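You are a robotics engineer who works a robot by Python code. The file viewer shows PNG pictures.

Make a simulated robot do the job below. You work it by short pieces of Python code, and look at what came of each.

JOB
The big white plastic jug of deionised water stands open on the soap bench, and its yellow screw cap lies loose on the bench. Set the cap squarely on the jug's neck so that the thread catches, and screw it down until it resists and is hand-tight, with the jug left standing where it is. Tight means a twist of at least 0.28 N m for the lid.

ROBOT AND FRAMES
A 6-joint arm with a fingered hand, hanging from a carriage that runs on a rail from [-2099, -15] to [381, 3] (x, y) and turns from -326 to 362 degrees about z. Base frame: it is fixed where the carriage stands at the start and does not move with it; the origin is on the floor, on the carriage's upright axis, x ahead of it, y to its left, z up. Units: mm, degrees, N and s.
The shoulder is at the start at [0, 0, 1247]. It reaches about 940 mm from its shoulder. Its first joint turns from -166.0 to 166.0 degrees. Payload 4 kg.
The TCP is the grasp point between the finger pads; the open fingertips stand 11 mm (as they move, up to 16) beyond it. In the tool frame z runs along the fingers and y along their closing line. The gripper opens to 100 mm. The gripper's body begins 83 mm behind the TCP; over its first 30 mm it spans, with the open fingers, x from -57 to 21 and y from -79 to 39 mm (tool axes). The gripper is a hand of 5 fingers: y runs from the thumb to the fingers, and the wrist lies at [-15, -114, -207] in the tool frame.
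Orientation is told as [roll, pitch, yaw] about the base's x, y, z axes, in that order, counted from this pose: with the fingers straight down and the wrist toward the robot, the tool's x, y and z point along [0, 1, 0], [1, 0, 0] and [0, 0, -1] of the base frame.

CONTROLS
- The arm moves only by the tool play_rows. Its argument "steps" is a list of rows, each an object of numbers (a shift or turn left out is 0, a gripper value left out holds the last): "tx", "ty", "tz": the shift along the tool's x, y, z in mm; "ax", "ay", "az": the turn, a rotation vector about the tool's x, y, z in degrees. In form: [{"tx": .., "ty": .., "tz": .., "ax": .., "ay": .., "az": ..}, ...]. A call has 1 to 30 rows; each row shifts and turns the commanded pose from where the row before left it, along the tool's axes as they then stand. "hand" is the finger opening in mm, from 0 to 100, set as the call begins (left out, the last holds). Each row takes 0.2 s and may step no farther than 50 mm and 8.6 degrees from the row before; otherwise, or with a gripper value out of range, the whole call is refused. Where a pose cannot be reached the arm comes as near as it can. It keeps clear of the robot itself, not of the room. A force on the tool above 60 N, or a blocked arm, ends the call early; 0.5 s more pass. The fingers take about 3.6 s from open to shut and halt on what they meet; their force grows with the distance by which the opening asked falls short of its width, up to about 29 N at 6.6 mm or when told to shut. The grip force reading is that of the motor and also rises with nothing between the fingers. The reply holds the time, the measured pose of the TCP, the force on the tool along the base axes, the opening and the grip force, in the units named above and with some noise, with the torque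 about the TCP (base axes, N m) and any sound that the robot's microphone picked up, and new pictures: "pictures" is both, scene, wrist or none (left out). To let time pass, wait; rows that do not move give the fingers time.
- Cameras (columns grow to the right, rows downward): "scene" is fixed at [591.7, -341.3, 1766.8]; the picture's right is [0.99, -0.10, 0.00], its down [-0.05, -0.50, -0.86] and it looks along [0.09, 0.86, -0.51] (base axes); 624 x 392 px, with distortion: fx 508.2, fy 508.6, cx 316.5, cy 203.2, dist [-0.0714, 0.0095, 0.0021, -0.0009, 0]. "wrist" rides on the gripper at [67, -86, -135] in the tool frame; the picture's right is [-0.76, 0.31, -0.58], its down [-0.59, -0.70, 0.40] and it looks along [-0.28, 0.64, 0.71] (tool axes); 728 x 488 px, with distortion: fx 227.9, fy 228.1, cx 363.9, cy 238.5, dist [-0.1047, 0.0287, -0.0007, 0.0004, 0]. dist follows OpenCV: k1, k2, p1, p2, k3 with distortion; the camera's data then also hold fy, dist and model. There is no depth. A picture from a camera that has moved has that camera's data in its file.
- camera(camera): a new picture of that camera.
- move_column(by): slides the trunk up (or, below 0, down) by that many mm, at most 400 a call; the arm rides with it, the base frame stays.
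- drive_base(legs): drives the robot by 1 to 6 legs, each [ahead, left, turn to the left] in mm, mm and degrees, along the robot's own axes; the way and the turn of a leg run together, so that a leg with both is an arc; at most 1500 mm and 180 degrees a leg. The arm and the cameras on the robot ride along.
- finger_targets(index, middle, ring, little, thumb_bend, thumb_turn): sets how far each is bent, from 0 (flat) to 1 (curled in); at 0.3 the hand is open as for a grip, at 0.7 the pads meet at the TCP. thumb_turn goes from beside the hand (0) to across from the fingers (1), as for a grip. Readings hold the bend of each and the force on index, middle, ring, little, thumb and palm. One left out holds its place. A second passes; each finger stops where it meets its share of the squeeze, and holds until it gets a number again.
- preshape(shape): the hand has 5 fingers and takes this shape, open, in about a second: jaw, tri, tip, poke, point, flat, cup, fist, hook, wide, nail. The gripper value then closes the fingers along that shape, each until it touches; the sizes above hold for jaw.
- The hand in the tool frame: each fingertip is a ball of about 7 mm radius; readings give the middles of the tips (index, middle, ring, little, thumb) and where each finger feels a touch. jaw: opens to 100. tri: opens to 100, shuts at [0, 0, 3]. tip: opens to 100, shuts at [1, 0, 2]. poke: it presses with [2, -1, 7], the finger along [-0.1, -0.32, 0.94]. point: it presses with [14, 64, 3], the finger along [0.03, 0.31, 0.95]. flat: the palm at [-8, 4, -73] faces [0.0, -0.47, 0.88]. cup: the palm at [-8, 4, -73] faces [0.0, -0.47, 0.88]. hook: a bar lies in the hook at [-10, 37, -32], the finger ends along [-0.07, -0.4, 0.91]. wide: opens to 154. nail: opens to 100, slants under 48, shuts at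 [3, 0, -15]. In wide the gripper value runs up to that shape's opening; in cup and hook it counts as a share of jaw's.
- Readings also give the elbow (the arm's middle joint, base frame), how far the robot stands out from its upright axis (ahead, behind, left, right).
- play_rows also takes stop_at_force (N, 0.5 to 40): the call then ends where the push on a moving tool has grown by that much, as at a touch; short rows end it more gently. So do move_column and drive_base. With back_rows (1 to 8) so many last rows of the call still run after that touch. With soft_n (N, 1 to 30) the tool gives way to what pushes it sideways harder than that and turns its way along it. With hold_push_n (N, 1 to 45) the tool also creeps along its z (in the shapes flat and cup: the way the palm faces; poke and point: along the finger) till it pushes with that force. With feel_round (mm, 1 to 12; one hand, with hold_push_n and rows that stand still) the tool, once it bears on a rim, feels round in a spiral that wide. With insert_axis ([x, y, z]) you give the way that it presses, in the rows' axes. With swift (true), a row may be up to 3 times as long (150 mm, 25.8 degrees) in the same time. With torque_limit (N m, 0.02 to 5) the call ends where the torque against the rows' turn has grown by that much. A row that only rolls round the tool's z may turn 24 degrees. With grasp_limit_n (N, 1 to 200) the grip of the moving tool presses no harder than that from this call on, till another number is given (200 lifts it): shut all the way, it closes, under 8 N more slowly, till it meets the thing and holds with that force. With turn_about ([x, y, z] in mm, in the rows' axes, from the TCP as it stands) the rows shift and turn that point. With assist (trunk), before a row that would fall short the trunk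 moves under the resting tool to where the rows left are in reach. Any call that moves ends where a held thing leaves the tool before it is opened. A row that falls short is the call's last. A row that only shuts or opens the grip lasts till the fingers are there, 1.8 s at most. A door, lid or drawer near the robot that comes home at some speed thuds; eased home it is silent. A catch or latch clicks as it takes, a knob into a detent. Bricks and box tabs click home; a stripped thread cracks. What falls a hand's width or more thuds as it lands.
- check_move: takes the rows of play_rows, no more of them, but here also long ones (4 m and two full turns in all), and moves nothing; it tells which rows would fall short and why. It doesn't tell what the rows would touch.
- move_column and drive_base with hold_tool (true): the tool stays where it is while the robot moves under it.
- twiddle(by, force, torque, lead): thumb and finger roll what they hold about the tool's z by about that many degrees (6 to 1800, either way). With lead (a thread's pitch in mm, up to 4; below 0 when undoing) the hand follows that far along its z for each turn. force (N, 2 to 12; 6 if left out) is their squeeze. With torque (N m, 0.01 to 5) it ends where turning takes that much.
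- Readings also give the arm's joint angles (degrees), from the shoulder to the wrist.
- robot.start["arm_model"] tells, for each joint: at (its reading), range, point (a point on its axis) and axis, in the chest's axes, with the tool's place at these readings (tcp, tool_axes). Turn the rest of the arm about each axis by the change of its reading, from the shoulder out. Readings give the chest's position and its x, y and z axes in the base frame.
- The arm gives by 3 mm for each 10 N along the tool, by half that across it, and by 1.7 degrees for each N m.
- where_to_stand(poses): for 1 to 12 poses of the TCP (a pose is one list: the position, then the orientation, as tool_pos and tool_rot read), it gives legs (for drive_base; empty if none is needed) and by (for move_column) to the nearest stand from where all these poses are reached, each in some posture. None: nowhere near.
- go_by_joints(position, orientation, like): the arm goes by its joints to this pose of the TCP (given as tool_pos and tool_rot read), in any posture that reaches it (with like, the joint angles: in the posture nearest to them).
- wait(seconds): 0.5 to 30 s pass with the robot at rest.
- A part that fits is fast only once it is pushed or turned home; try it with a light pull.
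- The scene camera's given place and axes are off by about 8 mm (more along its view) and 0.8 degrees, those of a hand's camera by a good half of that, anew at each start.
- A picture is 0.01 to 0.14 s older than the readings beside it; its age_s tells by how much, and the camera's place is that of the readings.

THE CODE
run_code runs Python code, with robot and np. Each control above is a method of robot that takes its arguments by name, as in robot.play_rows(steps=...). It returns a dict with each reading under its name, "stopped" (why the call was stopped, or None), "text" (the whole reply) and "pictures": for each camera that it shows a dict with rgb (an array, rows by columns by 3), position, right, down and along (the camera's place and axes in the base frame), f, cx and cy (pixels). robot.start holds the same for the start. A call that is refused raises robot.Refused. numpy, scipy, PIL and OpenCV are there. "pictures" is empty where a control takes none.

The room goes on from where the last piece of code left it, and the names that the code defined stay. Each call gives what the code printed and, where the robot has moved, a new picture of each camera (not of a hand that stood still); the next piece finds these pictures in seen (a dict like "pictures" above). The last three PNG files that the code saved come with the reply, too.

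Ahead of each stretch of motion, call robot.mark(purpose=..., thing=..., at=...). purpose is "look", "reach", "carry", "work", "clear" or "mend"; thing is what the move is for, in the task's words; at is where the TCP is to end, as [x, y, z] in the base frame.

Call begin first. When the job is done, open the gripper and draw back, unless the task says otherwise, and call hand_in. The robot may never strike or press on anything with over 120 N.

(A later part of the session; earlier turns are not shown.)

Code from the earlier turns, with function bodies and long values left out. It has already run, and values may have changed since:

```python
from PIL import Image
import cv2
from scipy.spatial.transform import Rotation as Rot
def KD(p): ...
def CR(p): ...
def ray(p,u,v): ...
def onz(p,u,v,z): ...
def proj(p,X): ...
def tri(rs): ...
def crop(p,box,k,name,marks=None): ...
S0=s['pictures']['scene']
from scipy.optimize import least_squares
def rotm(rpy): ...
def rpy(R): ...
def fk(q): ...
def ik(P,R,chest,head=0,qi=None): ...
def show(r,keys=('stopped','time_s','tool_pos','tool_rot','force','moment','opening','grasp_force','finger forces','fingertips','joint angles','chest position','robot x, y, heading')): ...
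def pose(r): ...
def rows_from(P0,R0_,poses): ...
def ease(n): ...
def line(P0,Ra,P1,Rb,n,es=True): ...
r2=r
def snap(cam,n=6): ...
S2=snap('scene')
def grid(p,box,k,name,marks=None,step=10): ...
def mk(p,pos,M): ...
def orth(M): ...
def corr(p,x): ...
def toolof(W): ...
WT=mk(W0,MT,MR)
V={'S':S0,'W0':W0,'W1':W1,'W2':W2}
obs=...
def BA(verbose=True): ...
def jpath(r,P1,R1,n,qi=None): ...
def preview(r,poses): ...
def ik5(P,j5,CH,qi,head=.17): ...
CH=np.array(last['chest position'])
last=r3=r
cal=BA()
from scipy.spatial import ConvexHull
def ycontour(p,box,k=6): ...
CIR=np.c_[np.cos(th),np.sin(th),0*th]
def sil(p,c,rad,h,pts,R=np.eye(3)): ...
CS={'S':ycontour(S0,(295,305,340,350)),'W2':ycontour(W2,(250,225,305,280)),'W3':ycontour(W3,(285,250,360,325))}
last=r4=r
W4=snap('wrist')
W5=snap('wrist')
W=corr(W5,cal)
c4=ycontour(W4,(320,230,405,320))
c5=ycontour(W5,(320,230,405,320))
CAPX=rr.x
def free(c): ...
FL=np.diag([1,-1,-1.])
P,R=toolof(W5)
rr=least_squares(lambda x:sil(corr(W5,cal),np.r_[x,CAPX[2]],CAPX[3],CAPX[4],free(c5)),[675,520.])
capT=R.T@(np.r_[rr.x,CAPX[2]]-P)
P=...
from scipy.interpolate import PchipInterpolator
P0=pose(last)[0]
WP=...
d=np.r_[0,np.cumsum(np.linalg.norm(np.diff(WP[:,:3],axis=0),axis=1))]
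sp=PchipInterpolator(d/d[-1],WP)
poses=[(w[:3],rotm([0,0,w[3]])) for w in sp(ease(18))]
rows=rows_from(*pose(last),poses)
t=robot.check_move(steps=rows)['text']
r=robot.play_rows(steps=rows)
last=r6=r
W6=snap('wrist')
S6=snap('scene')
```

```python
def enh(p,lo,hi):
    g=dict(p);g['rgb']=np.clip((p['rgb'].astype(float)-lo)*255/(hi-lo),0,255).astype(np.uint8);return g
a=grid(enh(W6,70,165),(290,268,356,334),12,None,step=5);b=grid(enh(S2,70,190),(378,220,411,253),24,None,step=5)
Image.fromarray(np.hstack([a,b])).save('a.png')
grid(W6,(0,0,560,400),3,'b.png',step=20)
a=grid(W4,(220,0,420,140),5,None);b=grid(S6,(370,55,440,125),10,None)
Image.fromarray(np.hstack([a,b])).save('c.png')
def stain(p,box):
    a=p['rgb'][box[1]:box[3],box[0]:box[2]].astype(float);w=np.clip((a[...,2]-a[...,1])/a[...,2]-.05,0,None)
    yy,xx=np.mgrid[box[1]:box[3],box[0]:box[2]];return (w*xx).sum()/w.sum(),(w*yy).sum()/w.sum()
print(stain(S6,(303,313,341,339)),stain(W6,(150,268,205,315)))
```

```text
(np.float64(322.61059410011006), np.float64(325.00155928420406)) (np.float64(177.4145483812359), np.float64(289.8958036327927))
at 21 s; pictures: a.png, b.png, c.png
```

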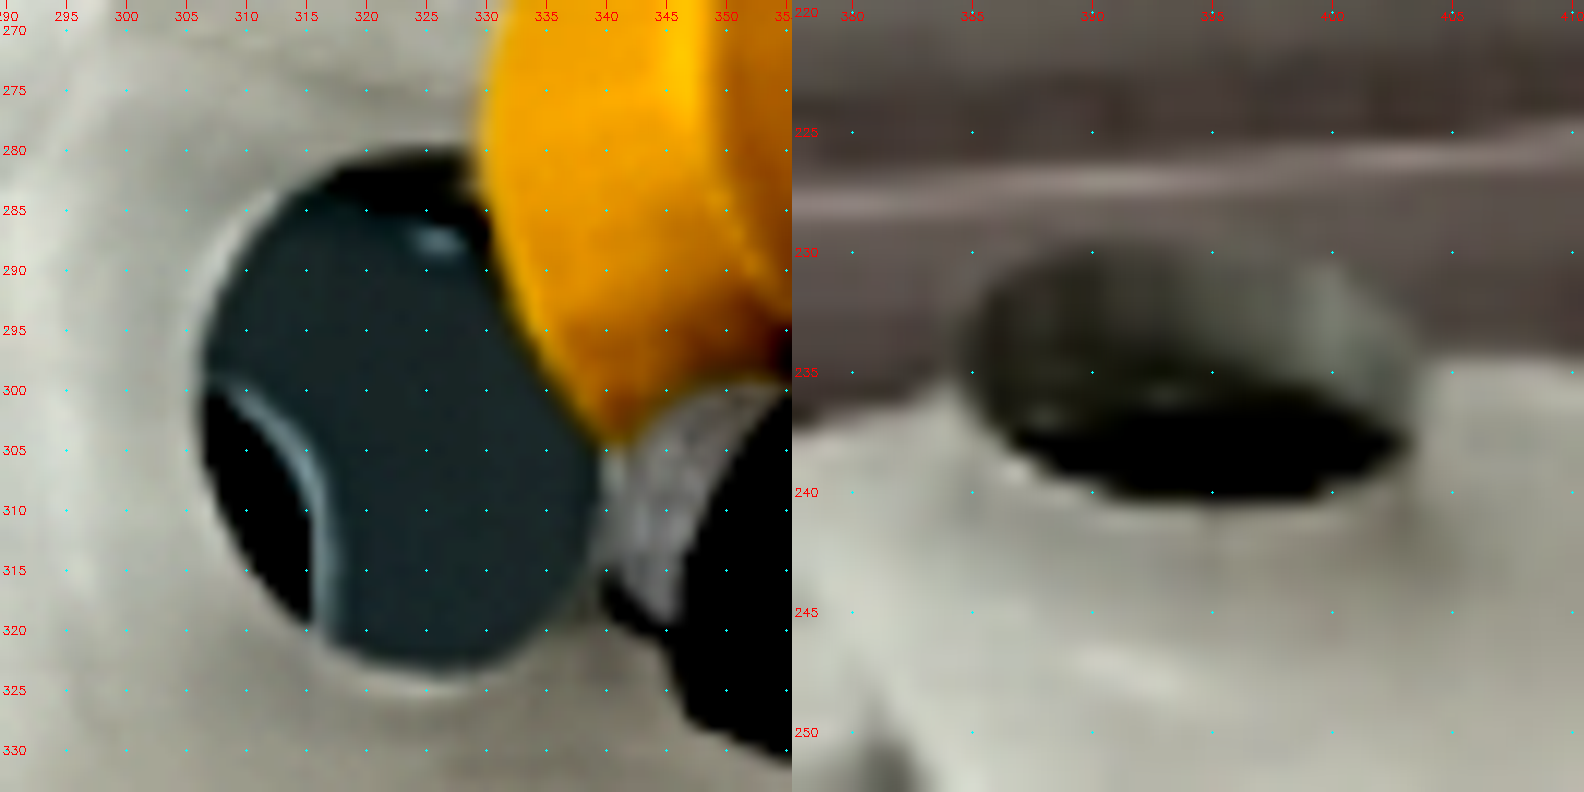

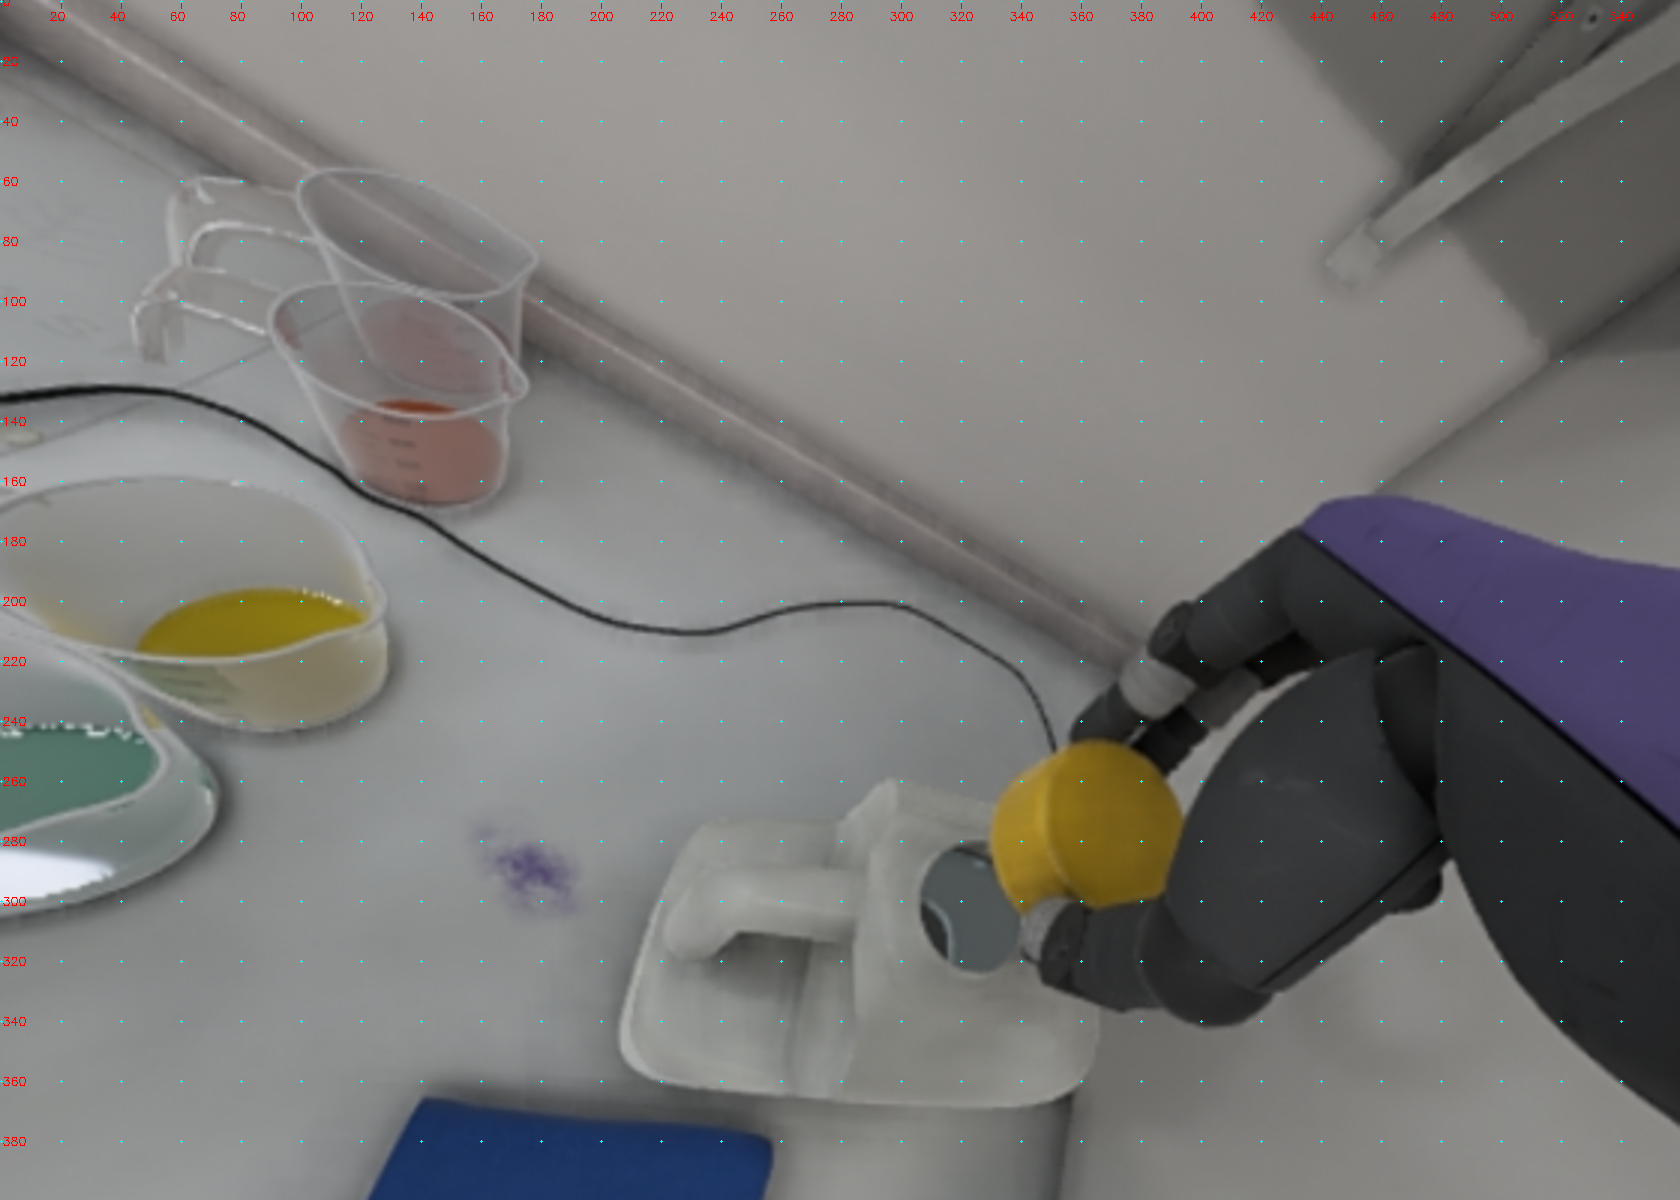

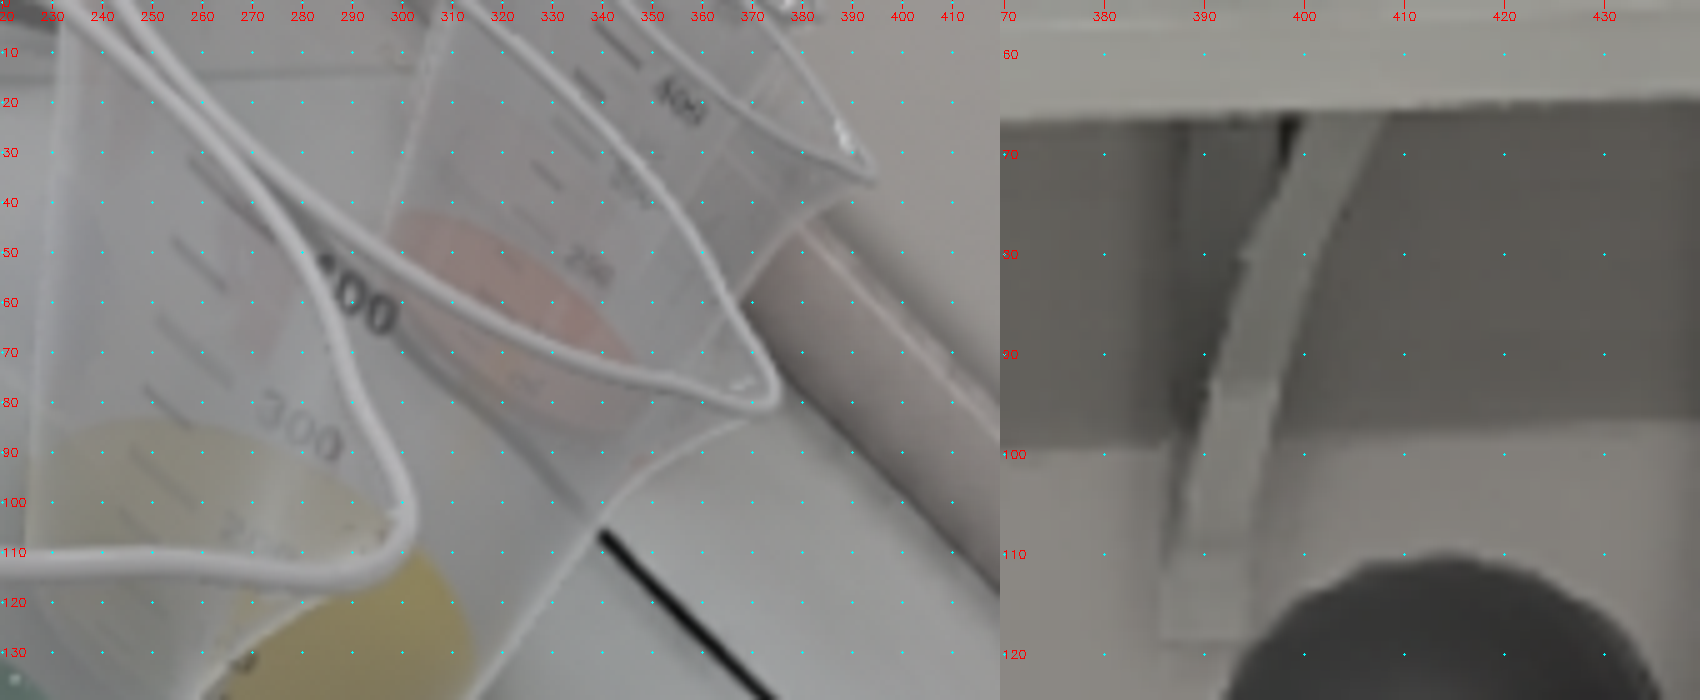

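```python
V['W6']=W6
for n,uv in dict(ysp=(127,203),osp=(175,129),fl1=(7.5,145),cl=(141,366)).items(): obs[n]['W6']=uv
for n,uv in dict(gsp=(299,111),ysp=(374.5,80),osp=(394.5,35)).items(): obs[n]['W4']=uv
obs['stain']={'S':(322.6,325),'W6':(177.4,289.9)}
obs['brk']={'S':(385.8,118.6),'W6':(441.5,87.5)}
obs['shad']={'S':(442.5,96.5),'W6':(515,117.5)}
obs['cap']['W4']=(371.7,270)
cal=BA()
from scipy.ndimage import map_coordinates,gaussian_filter
def edge(p,c,a,b,angs,w=.25,sign=1):
    g=gaussian_filter(p['rgb'].astype(float).mean(2),.5);out=[]
    for t in np.radians(angs):
        ss=np.linspace(1-w,1+w,101);u=c[0]+a*np.cos(t)*ss;v=c[1]+b*np.sin(t)*ss
        d=sign*np.gradient(map_coordinates(g,[v,u],order=3));i=d.argmax();out.append((u[i],v[i]))
    return np.array(out)
e6=edge(W6,(323,301.7),17.3,22,np.arange(90,275,6),.2)
e6r=edge(W6,(323,301.7),17.3,22,np.arange(15,75,6),.2)
eS=np.r_[edge(S2,(394,234.9),9.4,5.6,np.arange(10,175,12),.25),[[385.2,232.3],[387.5,230.3],[391,229.4],[395,229.3],[399.5,230.7],[402.5,233]]]
def circ(p,c,rad,pts):
    E=ConvexHull(proj(p,CIR*rad+c)).equations;return (pts@E[:,:2].T+E[:,2]).max(1)
rr=least_squares(lambda x:np.r_[circ(corr(W6,cal),x[:3],x[3],e6),circ(corr(S0,cal),x[:3],x[3],eS)],[841,531,1155,20.]);print(rr.x,rr.fun.round(1));NK=rr.x
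print('right',circ(corr(W6,cal),NK[:3],NK[3],e6r))
for z in (1145,1150,1155,1160):
    a=least_squares(lambda x:circ(corr(W6,cal),np.r_[x[:2],z],x[2],e6),[841,531,20.]);b=least_squares(lambda x:circ(corr(S0,cal),np.r_[x[:2],z],x[2],eS),[841,531,20.]);print(z,a.x,b.x)
grid(enh(W6,70,165),(290,268,356,334),12,'a.png',proj(corr(W6,cal),CIR*NK[3]+NK[:3]),step=5)
print(toolof(W6)[0],rpy(toolof(W6)[1]))
```

```text
cal [-3.34  7.54 -0.42 -0.31 -0.12  0.19 -6.65  8.01  5.27  0.04  0.12  0.66] 
sd  [0.6  0.72 1.21 0.16 0.12 0.09 5.74 4.59 6.32 0.2  0.27 0.15]
cap [675.13 524.22 922.85] [1.22 1.84 2.75] {'S': [-0.6, 0.5], 'W2': [-0.2, -0.1], 'W3': [0.5, -0.1], 'W4': [0.2, 0.2]}
gsp [583.29 519.74 986.78] [0.73 1.17 1.2 ] {'S': [0.3, -0.2], 'W2': [0.8, -0.3], 'W3': [0.2, -0.1], 'W4': [-0.7, -0.0]}
ysp [590.74 610.87 986.49] [0.72 1.24 1.07] {'S': [-0.1, -0.4], 'W2': [0.6, -0.4], 'W3': [0.3, 0.2], 'W6': [-0.0, 0.7], 'W4': [-0.7, -0.2]}
osp [561.41 766.5  986.27] [0.97 2.02 1.29] {'S': [0.1, 0.0], 'W2': [-0.3, -1.3], 'W3': [0.5, 0.7], 'W6': [-0.2, 0.9], 'W4': [-0.2, -0.2]}
oh [422.46 718.62 921.38] [1.61 2.74 2.35] {'S': [-0.2, -0.7], 'W2': [0.4, -0.1], 'W3': [-1.1, 0.3]}
yh [449.07 577.1  927.85] [1.57 2.61 3.59] {'S': [-0.1, -0.1], 'W2': [0.1, 0.1]}
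fl1 [415.26 666.05 898.78] [1.5  1.41 2.09] {'S': [1.3, 0.1], 'W2': [-0.8, -0.0], 'W6': [0.2, 0.0]}
fl2 [418.54 490.03 897.26] [1.59 1.46 3.12] {'S': [0.6, 0.3], 'W2': [-0.2, -0.3]}
o300 [530.76 710.97 964.22] [1.21 3.47 2.52] {'S': [-0.1, 0.2], 'W2': [-0.2, 0.1], 'W3': [0.5, -0.1]}
o200 [530.08 712.45 945.56] [ 1.61 11.2   9.86] {'S': [0.1, 0.1], 'W2': [-0.1, -0.1]}
cl [699.84 434.91 915.22] [0.94 0.93 2.27] {'S': [-1.3, 1.4], 'W2': [0.4, -0.1], 'W3': [1.1, 0.3], 'W6': [-0.4, -0.6]}
cl2 [874.7  291.4  932.52] [1.79 1.19 2.06] {'W0': [0.5, 1.1], 'W1': [-0.9, -0.6], 'W2': [0.3, 0.1]}
clb [731.74 261.42 910.79] [1.19 0.86 1.83] {'W0': [0.6, -1.0], 'W1': [0.4, 0.4], 'W2': [-1.3, -0.5]}
roll [ 964.94  324.53 1132.96] [7.04 7.64 7.18] {'S': [-0.0, -0.1], 'W1': [0.0, 0.1]}
wall [1054.63  887.26  900.5 ] [6.07 8.86 6.03] {'S': [-0.0, -0.2], 'W2': [-0.2, 0.5]}
stain [688.99 542.69 904.26] [1.1  1.7  2.63] {'S': [-0.2, -0.0], 'W6': [0.2, 0.2]}
brk [ 906.17  912.23 1268.12] [ 5.1  15.26  3.84] {'S': [0.4, 0.2], 'W6': [-0.3, -0.6]}
shad [1058.15  920.91 1322.05] [ 5.88 10.08  2.11] {'S': [-0.3, -0.3], 'W6': [0.0, 0.8]}
[[-0.4, -0.0], [-0.5, -0.1], [0.7, 0.4], [0.4, 1.0], [-0.4, -0.2], [1.4, -1.5]]
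[ 839.53  526.33 1158.42   20.74] [-0.3  0.   0.   0.   0.1  0.  -0.1 -0.1  0.  -0.1 -0.1  0.1 -0.   0.2  0.  -0.1 -0.1  0.1  0.2  0.1  0.1  0.3  0.1  0.   0.1 -0.1 -0.1 -0.2 -0.4 -0.3  0.4
 -0.1  0.1  0.2  0.2  0.2  0.1 -0.  -0.   0.2 -0.1 -0.  -0.1 -0.1 -0.2 -0.3  0.2  0.2  0.4  0.2 -0.1]
right [-5.71 -5.23 -4.84 -4.17 -3.76 -0.56 -2.35 -1.56 -0.89 -0.6 ]
1145 [845.16 530.96  22.04] [845.5  545.84  21.28]
1150 [843.01 529.22  21.51] [843.38 538.6   21.11]
1155 [840.85 527.48  20.99] [841.25 531.37  20.93]
1160 [838.69 525.74  20.46] [839.12 524.13  20.76]
[ 837.4   536.21 1225.15] [-0.02 -0.35 78.34]
at 21 s; pictures: a.png
```

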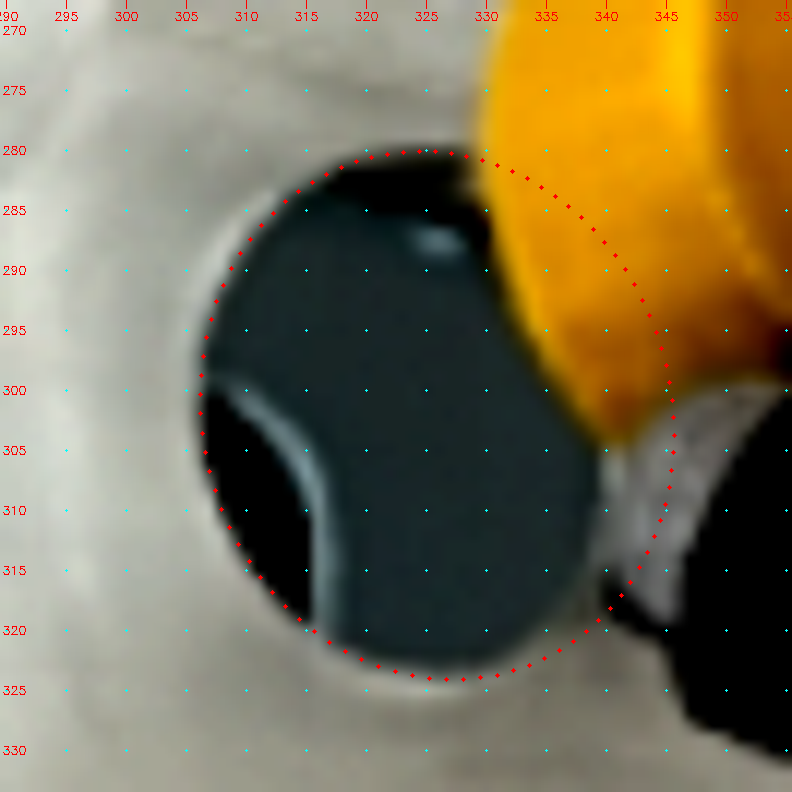

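```python
WTc=corr(WT,cal);c6=free(ycontour(W6,(320,230,405,320)))
for zt in (-8,-6.5,-5,-3.5):
    a=least_squares(lambda x:sil(WTc,np.r_[x[:2],zt],x[2],x[3],c6,FL),[0,-4,22,22.],loss='soft_l1');print(zt,a.x,a.fun.std())
rr=least_squares(lambda x:np.concatenate([sil(corr(V[c],cal),x[:3],x[3],x[4],CS[c]) for c in CS]),[678,527,920,23,24.],loss='soft_l1');print(rr.x,rr.fun.std())
capT=np.array([-2.3,-3.9,0]);N=np.array([839.8,526.6,0])
for z in (1170,1160):
  qm,_,_=ik([842,530,z],rotm([0,0,45]),CH,qi=np.array([-47,50,0,65,0,-75,0.]))
  out={}
  for sg in (1,-1):
    q=qm
    for yaw in range(45,45+sg*65,sg*5):
        R=rotm([0,0,yaw]);q,e,p=ik(N+[0,0,z]-R@capT,R,CH,head=.17,qi=q);out[yaw]=(q.round(0),round(e,1),p[5].round())
  for y in sorted(out): print(z,y,*out[y])
```

```text
-8 [-0.46 -4.49 20.87 26.13] 0.5101811254454128
-6.5 [-1.26 -3.41 21.13 26.44] 0.5100778269289826
-5 [-2.06 -2.34 21.39 26.75] 0.5099783031246156
-3.5 [-2.87 -1.26 21.65 27.06] 0.5098822665225757
[674.95 523.71 926.63  21.7   22.87] 0.6307138699705862
1170 -15 [-61.  80.   0.   2.  66. -50.  13.] 5.8 [ 727.  536. 1377.]
1170 -10 [-61.  75.   0.  13.  69. -52.   3.] 0.0 [ 729.  533. 1377.]
1170 -5 [-61.  70.   0.  25.  73. -55.  -8.] 0.0 [ 729.  524. 1377.]
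1170 0 [-61.  66.   0.  34.  74. -57. -16.] 0.0 [ 730.  514. 1377.]
1170 5 [-60.  63.   0.  40.  74. -59. -22.] 0.0 [ 731.  504. 1377.]
1170 10 [-59.  61.   0.  46.  72. -61. -27.] 0.0 [ 733.  495. 1377.]
1170 15 [-59.  59.   0.  50.  70. -64. -31.] 0.0 [ 737.  486. 1377.]
1170 20 [-58.  57.   0.  54.  67. -66. -34.] 0.0 [ 740.  477. 1377.]
1170 25 [-57.  55.   0.  58.  63. -69. -35.] 0.0 [ 745.  469. 1377.]
1170 30 [-56.  53.   0.  61.  58. -72. -36.] 0.0 [ 751.  461. 1377.]
1170 35 [-54.  51.   0.  64.  51. -75. -34.] 0.0 [ 757.  453. 1377.]
1170 40 [-52.  49.   0.  68.  39. -78. -28.] 0.0 [ 763.  446. 1377.]
1170 45 [-48.  47.   0.  71.  13. -81. -10.] 0.0 [ 771.  440. 1377.]
1170 50 [-42.  48.   0.  69. -26. -80.  20.] 0.0 [ 779.  434. 1377.]
1170 55 [-40.  51.   0.  65. -43. -77.  30.] 0.0 [ 787.  429. 1377.]
1170 60 [-38.  53.   0.  62. -51. -73.  32.] 0.0 [ 796.  425. 1377.]
1170 65 [-37.  55.   0.  58. -57. -70.  32.] 0.0 [ 805.  421. 1377.]
1170 70 [-36.  57.   0.  54. -61. -67.  31.] 0.0 [ 814.  419. 1377.]
1170 75 [-35.  59.   0.  49. -64. -65.  28.] 0.0 [ 823.  417. 1377.]
1170 80 [-34.  62.   0.  44. -65. -62.  24.] 0.0 [ 833.  416. 1377.]
1170 85 [-34.  64.   0.  38. -66. -59.  18.] 0.0 [ 843.  416. 1377.]
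1170 90 [-33.  68.   0.  30. -66. -57.  12.] 0.0 [ 852.  416. 1377.]
1170 95 [-33.  72.   0.  20. -64. -54.   3.] 0.0 [ 862.  418. 1377.]
1170 100 [-33.  80.   0.   2. -57. -49. -12.] 2.7 [ 868.  419. 1377.]
1170 105 [-33.  80.   0.   2. -60. -49. -14.] 12.6 [ 867.  416. 1377.]
1160 -15 [-61.  79.   0.   2.  65. -50.  15.] 6.2 [ 727.  536. 1367.]
1160 -10 [-61.  74.   0.  13.  68. -52.   4.] 0.0 [ 729.  533. 1367.]
1160 -5 [-61.  69.   0.  25.  72. -55.  -7.] 0.0 [ 729.  524. 1367.]
1160 0 [-61.  65.   0.  34.  73. -57. -14.] 0.0 [ 730.  514. 1367.]
1160 5 [-60.  62.   0.  40.  72. -59. -20.] 0.0 [ 731.  504. 1367.]
1160 10 [-59.  60.   0.  46.  71. -61. -25.] 0.0 [ 733.  495. 1367.]
1160 15 [-59.  58.   0.  50.  68. -63. -29.] 0.0 [ 737.  486. 1367.]
1160 20 [-58.  56.   0.  54.  65. -66. -31.] 0.0 [ 740.  477. 1367.]
1160 25 [-57.  54.   0.  58.  61. -69. -33.] 0.0 [ 745.  469. 1367.]
1160 30 [-55.  52.   0.  61.  55. -72. -33.] 0.0 [ 751.  461. 1367.]
1160 35 [-54.  50.   0.  65.  47. -75. -31.] 0.0 [ 757.  453. 1367.]
1160 40 [-52.  48.   0.  68.  35. -78. -25.] 0.0 [ 763.  446. 1367.]
1160 45 [-48.  46.   0.  71.  10. -80.  -8.] 0.0 [ 771.  440. 1367.]
1160 50 [-43.  47.   0.  69. -23. -79.  17.] 0.0 [ 779.  434. 1367.]
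1160 55 [-40.  50.   0.  66. -39. -76.  26.] 0.0 [ 787.  429. 1367.]
1160 60 [-38.  52.   0.  62. -48. -73.  30.] 0.0 [ 796.  425. 1367.]
1160 65 [-37.  54.   0.  58. -54. -70.  30.] 0.0 [ 805.  421. 1367.]
1160 70 [-36.  56.   0.  54. -59. -67.  28.] 0.0 [ 814.  419. 1367.]
1160 75 [-35.  58.   0.  49. -62. -64.  26.] 0.0 [ 823.  417. 1367.]
1160 80 [-34.  61.   0.  44. -64. -61.  22.] 0.0 [ 833.  416. 1367.]
1160 85 [-34.  63.   0.  38. -65. -59.  17.] 0.0 [ 843.  416. 1367.]
1160 90 [-33.  67.   0.  30. -65. -56.  10.] 0.0 [ 852.  416. 1367.]
1160 95 [-33.  72.   0.  19. -63. -53.   1.] 0.0 [ 862.  418. 1367.]
1160 100 [-33.  79.   0.   2. -56. -49. -13.] 3.2 [ 868.  418. 1367.]
1160 105 [-33.  79.   0.   2. -59. -49. -15.] 13.0 [ 866.  416. 1368.]
at 21 s; pictures: none, as the robot has not moved
```

```python
def ycont2(p,box,thr,k=6):
    a=np.array(Image.fromarray(p['rgb']).crop(box).resize(((box[2]-box[0])*k,(box[3]-box[1])*k),Image.BICUBIC)).astype(float)
    y=(a[...,0]-a[...,2]);m=cv2.dilate(y,np.ones((31,31)))
    cs,_=cv2.findContours(((y>thr*m)&(y>25)).astype(np.uint8),cv2.RETR_EXTERNAL,cv2.CHAIN_APPROX_NONE)
    c=max(cs,key=len)[:,0,:].astype(float);return ((c+.5)/k-.5+box[:2])[::4]
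ims=[]
for W,nm in ((W4,'4'),(W5,'5'),(W6,'6')):
    c=ycont2(W,(320,230,405,320),.5);c=c[~((c[:,0]>378)&(c[:,1]>266))] if nm=='4' else free(c)
    a=least_squares(lambda x:sil(WTc,np.r_[x[:2],-5],x[2],x[3],c,FL),[0,-4,22,22.],loss='soft_l1');print(nm,a.x,a.fun.std())
    if nm=='4': r_,h_=a.x[2:]
    b=least_squares(lambda x:sil(WTc,np.r_[x[:2],-5],r_,h_,c,Rot.from_rotvec([x[2],x[3],0],degrees=True).as_matrix()@FL),[0,-4,0,0.],loss='soft_l1');print('  tilt',b.x,b.fun.std())
    b=least_squares(lambda x:sil(WTc,np.r_[x[:2],-5],r_,h_,c,FL),[0,-4.],loss='soft_l1');print('  level',b.x,b.fun.std())
    ims.append(grid(W,(322,235,402,315),8,None,proj(WTc,np.r_[CIR[::2]*r_+[*b.x,-4],CIR[::2]*r_+[*b.x,h_-5]])))
Image.fromarray(np.hstack(ims)).save('a.png')
```

```text
4 [-1.84 -0.04 23.12 21.26] 0.2144893149342087
  tilt [-1.78  0.07  0.45 -0.28] 0.20883426085473425
  level [-1.84 -0.04] 0.2144893147601862
5 [-2.02 -4.9  22.91 21.79] 0.19234906480866112
  tilt [-2.22 -5.2  -0.3   0.69] 0.18351542182475725
  level [-2.09 -5.14] 0.1969525400717389
6 [-1.99 -4.77 22.88 21.63] 0.20014628773241885
  tilt [-2.48 -5.05 -0.37  1.72] 0.15183620097774136
  level [-2.14 -4.98] 0.2094085252085742
at 21 s; pictures: a.png
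```

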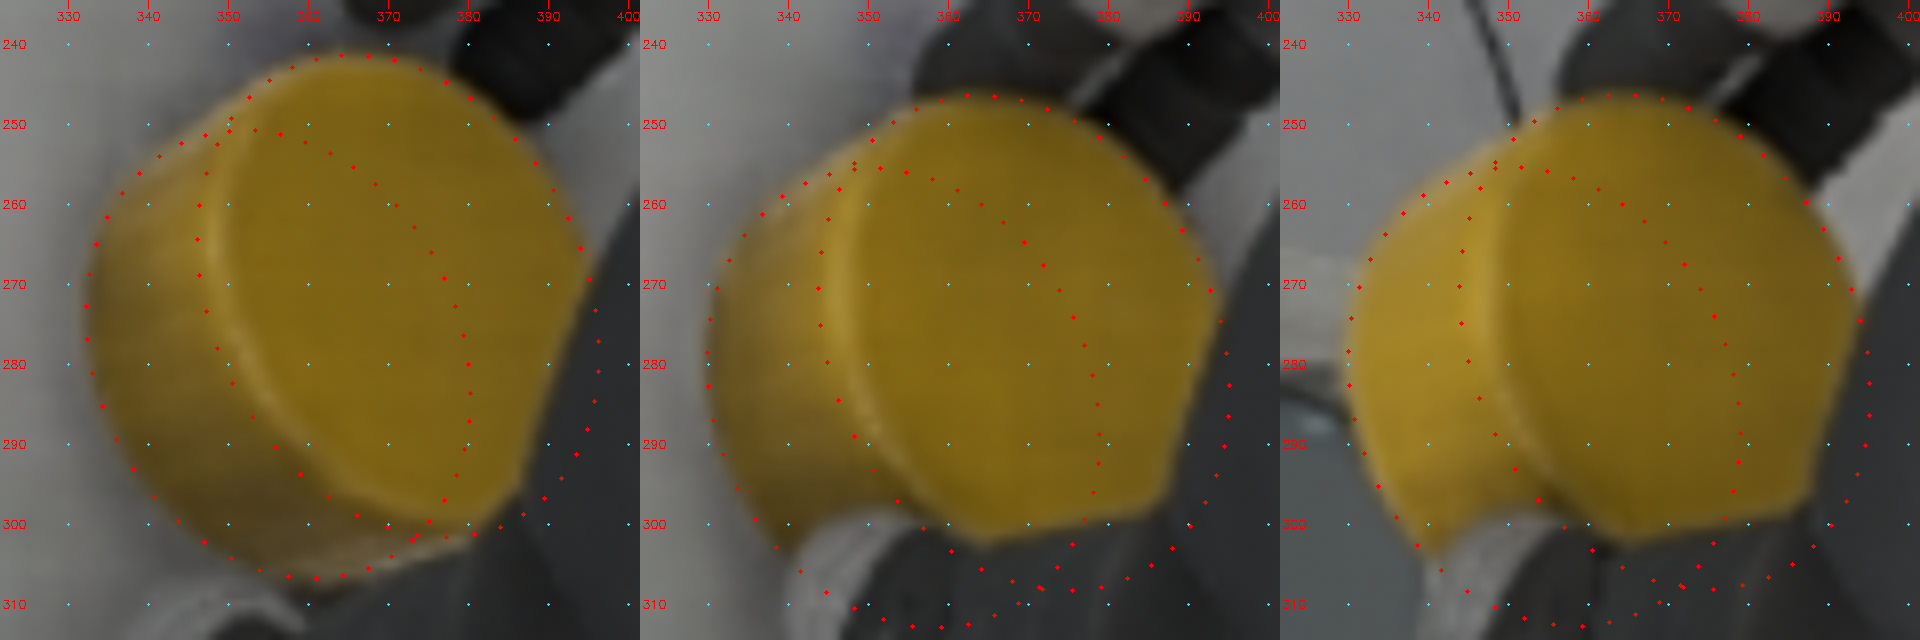

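```python
capT=np.array([-2.2,-4.6,0])
def best(r,W):
    P,R=toolof(W);P2,R2=pose(r);return (P+P2)/2,orth(R+R2)
P,R=best(last,W6);Rn=rotm([0,0,88])
r=robot.play_rows(steps=rows_from(P,R,line(P,R,N+[0,0,1185]-Rn@capT,Rn,5)));show(r);last=r7=r
W7=snap('wrist');S7=snap('scene');P,R=best(r,W7);print(P,rpy(R),'cap centre',P+R@(capT+[0,0,16.5]))
a=grid(W7,(300,245,390,335),10,None,proj(corr(W7,cal),CIR[::2]*NK[3]+NK[:3]),step=10);b=grid(S7,(372,205,417,250),20,None,step=5)
Image.fromarray(np.hstack([a,b])).save('a.png')
```

```text
stopped None
time_s 22.3
tool_pos [839.0, 531.4, 1185.7]
tool_rot [-0.2, -0.1, 87.7]
force [-0.1, -0.3, -0.7]
moment [0.0, -0.01, -0.02]
opening 36.9
grasp_force 11.5
finger forces [6.7, 5.3, 0.0, 0.0, 11.8, 0.0]
fingertips [[8.5, 22.1, 4.0], [-8.1, 23.3, 3.0], [-23.3, -18.7, -55.2], [-32.2, -17.0, -63.1], [-0.4, -32.0, 2.8]]
joint angles [-33.8, 67.9, 0.0, 32.6, -67.4, -58.2, 16.1]
chest position [357.2, 2.0, 1482.6]
robot x, y, heading [358.7, 3.7, -0.1]
[ 839.71  531.92 1185.57] [-0.18 -0.07 87.75] cap centre [ 841.78  527.26 1169.07]
at 22 s; pictures: scene, wrist, a.png
```

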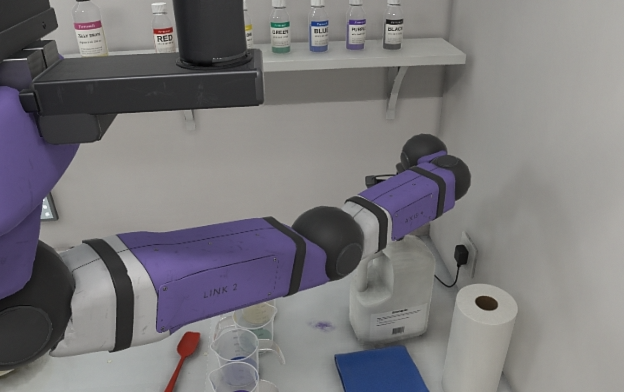

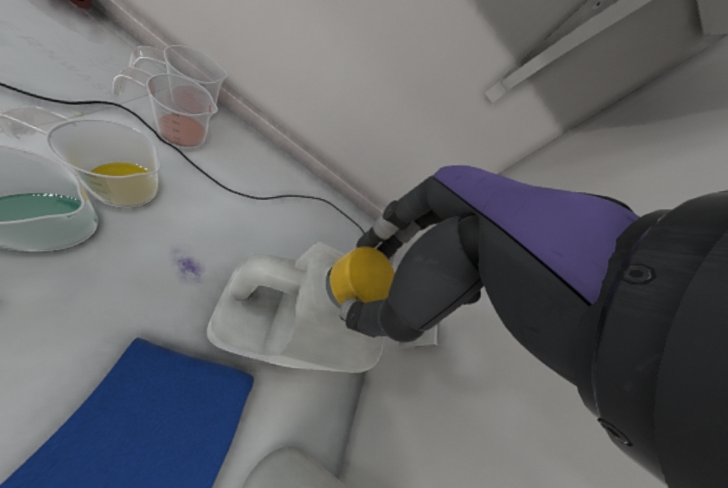

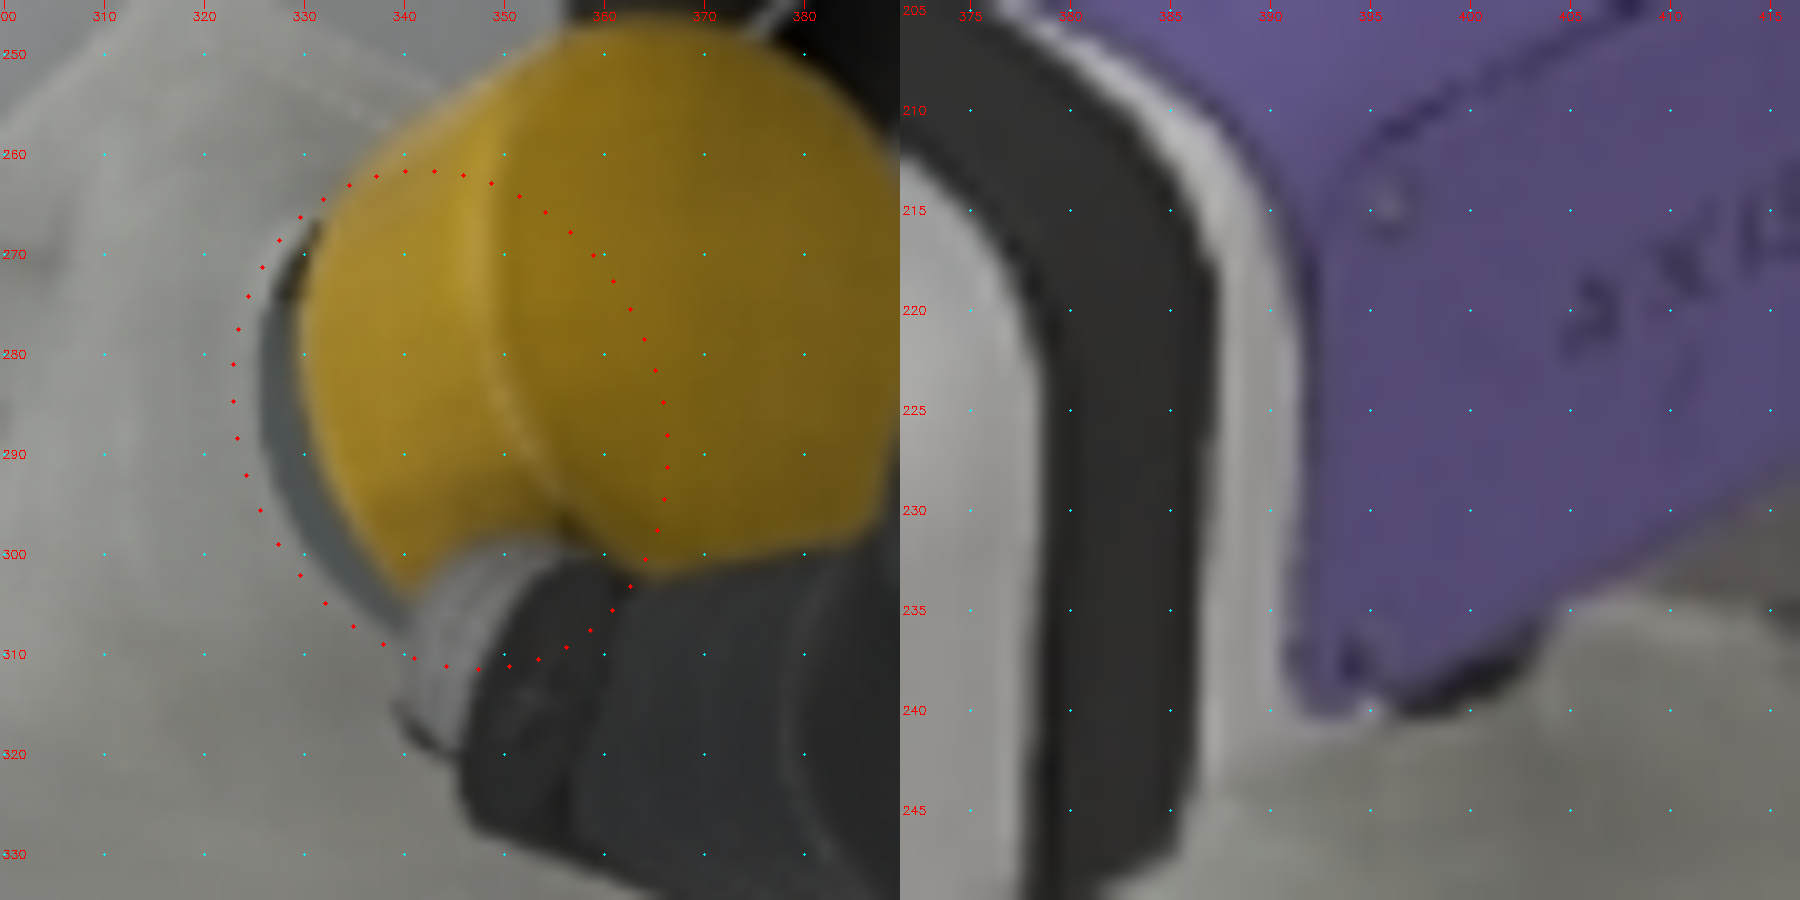

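```python
e7=edge(W7,(347,286),21.5,24.5,np.arange(118,222,4),.14)
print(e7.round(1).tolist())
for zz in (25,28,31):
  for rad in (20.3,20.8):
    a=least_squares(lambda x:circ(WTc,np.r_[x,zz],rad,e7),[-2,-4.],loss='soft_l1');print(zz,rad,a.x,a.fun.std())
print(toolof(W7)[0],pose(r7)[0])
for rr_ in (r2,r3,r4,r6,r7):
    H=np.array(rr_['chest axes']);p,R_,_=fk(np.array(rr_['joint angles']));print(H@p+rr_['chest position'],rr_['tool_pos'],rpy(orth(H@R_)),rr_['tool_rot'])
```

```text
[[337.3, 306.7], [336.1, 305.8], [335.0, 304.9], [333.8, 303.9], [332.9, 302.7], [331.8, 301.6], [330.8, 300.5], [329.9, 299.2], [329.2, 297.7], [328.4, 296.3], [327.8, 294.8], [326.8, 293.5], [326.5, 291.8], [326.1, 290.2], [325.6, 288.6], [325.5, 286.9], [325.5, 285.1], [325.4, 283.4], [325.4, 281.7], [325.4, 279.9], [325.5, 278.0], [325.8, 276.2], [326.4, 274.6], [327.0, 272.9], [327.8, 271.2], [328.8, 269.8]]
25 20.3 [ 0.07 -6.12] 0.13648923200714735
25 20.8 [-0.35 -5.75] 0.13841067650577388
28 20.3 [-0.86 -4.74] 0.15496385761772477
28 20.8 [-1.27 -4.36] 0.1342120305652312
31 20.3 [-1.79 -3.36] 0.1869170446129201
31 20.8 [-2.2  -2.99] 0.14797461103243809
[ 840.42  532.44 1185.44] [ 839.   531.4 1185.7]
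[ 676.69  431.19 1129.6 ] [679.1, 429.4, 1128.7] [-0.08  0.13 56.39] [-0.1, 0.3, 56.2]
[675.45 524.1  985.88] [677.9, 522.9, 985.2] [ 0.1   0.02 91.95] [0.1, 0.0, 91.6]
[670.68 525.47 917.18] [673.5, 523.9, 917.7] [ 0.16  0.01 91.94] [0.2, 0.0, 91.5]
[ 835.33  538.6  1226.01] [838.1, 536.9, 1224.8] [-0.03 -0.33 78.54] [0.0, -0.4, 78.3]
[ 836.85  534.04 1184.71] [839.0, 531.4, 1185.7] [-0.09  0.01 88.04] [-0.2, -0.1, 87.7]
at 22 s; pictures: none, as the robot has not moved
```

```python
r=robot.play_rows(steps=[dict(tx=1.3,tz=4)]+[dict(tz=3)]+[dict(tz=2)]*10,stop_at_force=3);print(r['text']);last=r8=r
W8=snap('wrist');P,R=best(r,W8);print(P,rpy(R),'cap centre',P+R@(capT+[0,0,16.5]))
a=grid(enh(W8,40,180),(290,235,400,345),9,'a.png',proj(WTc,np.r_[CIR[::2]*r_+[-2.14,-4.98,-4],CIR[::2]*r_+[-2.14,-4.98,h_-5]]),step=10)
```

```text
time_s: 24.4
tool_pos: [838.2, 531.2, 1169.8]
tool_rot: [-0.2, -0.1, 87.7]
force: [-0.2, 0.4, 0.1]
moment: [-0.01, -0.01, 0.03]
opening: 37.0
grasp_force: 13.8
shape: tri
bend: [0.58, 0.56, 1.0, 1.0, 0.55, 1.0]
finger forces: [7.5, 5.7, 0.1, 0.0, 12.7, 0.0]
fingertips: [[8.5, 22.1, 4.0], [-9.1, 25.5, 3.1], [-23.3, -18.7, -55.2], [-32.2, -17.0, -63.1], [-0.4, -32.0, 2.8]]
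touch: [[7.1, 17.5, 4.1], [-8.4, 20.7, 2.9], -, -, [-0.4, -26.8, 2.9]]
joint angles: [-33.9, 66.2, 0.0, 33.3, -65.8, -57.7, 14.3]
elbow: [651.7, 201.7, 1364.7]
joints allow a turn about the tool's z of: [30.0, 0.0]
trunk travel left (down, up): [-595.0, 5.0]
robot x, y, heading: [358.7, 3.7, -0.1]
stands out: [553.0, 98.0, 589.0, 98.0]
chest position: [357.3, 2.1, 1482.6]
chest axes: [[1.0, -0.003, 0.0], [0.003, 1.0, 0.0001], [0.0, -0.0001, 1.0]]
stopped in row 8: the force on the tool changed by as much as was asked; the commanded pose now lies on the row's line, as far along as the tool got
[ 837.62  531.4  1169.93] [-0.16 -0.12 87.78] cap centre [ 839.69  526.75 1153.42]
at 24 s; pictures: scene, wrist, a.png
```

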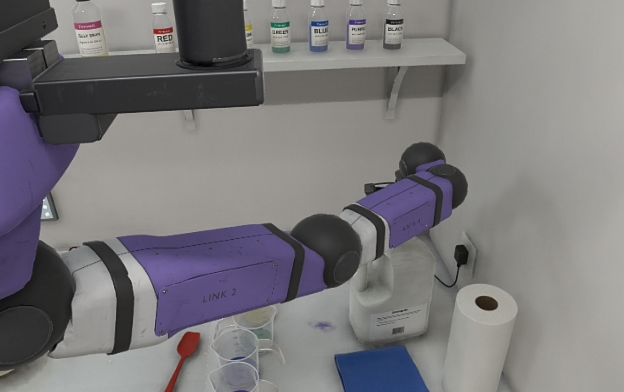

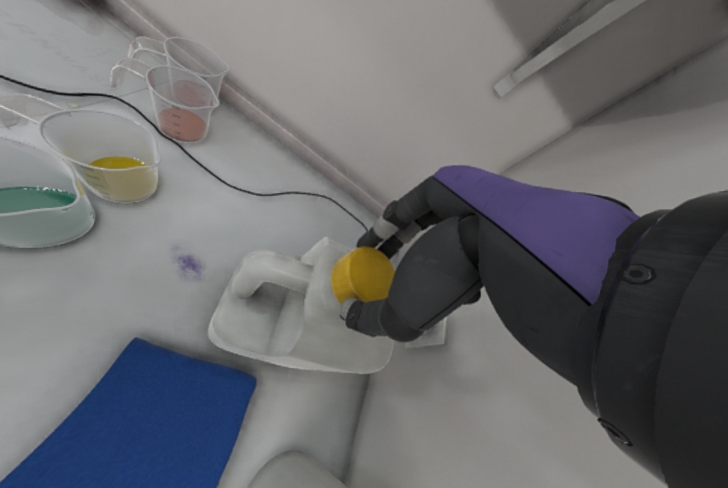

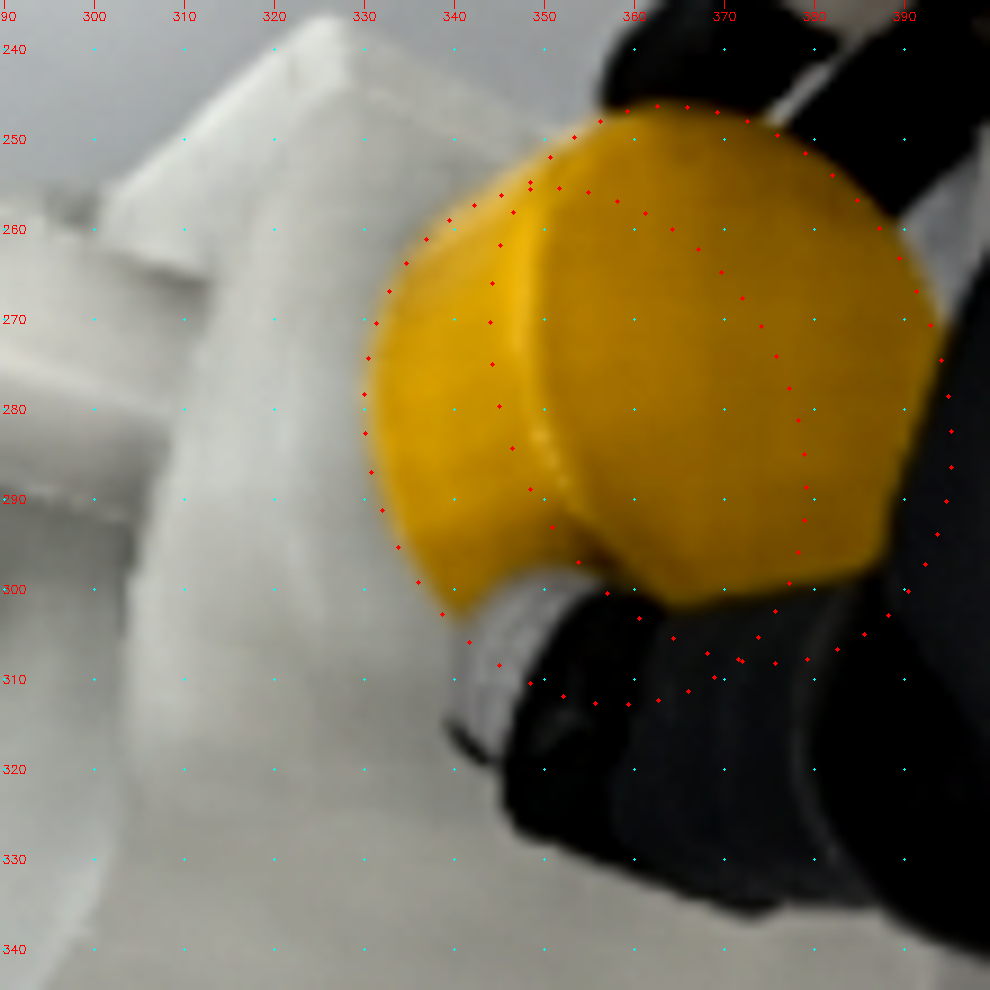

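```python
robot.mark(purpose='work',thing='yellow screw cap on the jug neck',at=[838,531,1162])
r=robot.play_rows(steps=[{}]*5,hold_push_n=7,feel_round=4);print(r['text']);last=r9=r
W9=snap('wrist');P,R=best(r,W9);print(P,rpy(R),'cap centre',P+R@(capT+[0,0,16.5]))
a=grid(enh(W9,40,180),(290,235,400,345),9,'a.png',proj(WTc,np.r_[CIR[::2]*r_+[-2.14,-4.98,-4],CIR[::2]*r_+[-2.14,-4.98,h_-5]]),step=10)
```

```text
time_s: 41.4
tool_pos: [838.3, 531.2, 1168.7]
tool_rot: [-0.2, -0.1, 87.8]
force: [0.0, 2.2, 6.6]
mean force: [-0.62, 0.67, 4.7]
moment: [0.02, -0.01, 0.04]
opening: 34.8
grasp_force: 15.6
shape: tri
bend: [0.57, 0.56, 1.0, 1.0, 0.55, 1.0]
finger forces: [9.6, 8.4, 0.0, 0.0, 15.5, 0.0]
fingertips: [[8.2, 22.1, 3.8], [-7.9, 25.3, 3.9], [-23.3, -18.7, -55.2], [-32.2, -17.0, -63.1], [-0.6, -30.5, 3.1]]
touch: [[7.1, 18.1, 3.3], [-8.1, 20.3, 4.2], -, -, [-1.1, -25.8, 3.4]]
joint angles: [-33.9, 65.7, 0.0, 34.2, -66.2, -57.9, 14.7]
elbow: [646.5, 198.8, 1364.1]
joints allow a turn about the tool's z of: [30.0, 0.0]
the tool went since the first touch: [-1.0, -0.8, -0.1]
trunk travel left (down, up): [-595.0, 5.0]
robot x, y, heading: [358.7, 3.7, -0.1]
stands out: [552.0, 98.0, 589.0, 98.0]
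chest position: [357.7, 2.1, 1482.9]
chest axes: [[1.0, -0.0031, 0.0003], [0.0031, 1.0, 0.0006], [-0.0003, -0.0006, 1.0]]
[ 837.36  531.46 1168.99] [-0.22 -0.15 87.8 ] cap centre [ 839.45  526.81 1152.48]
at 41 s; pictures: scene, wrist, a.png
```

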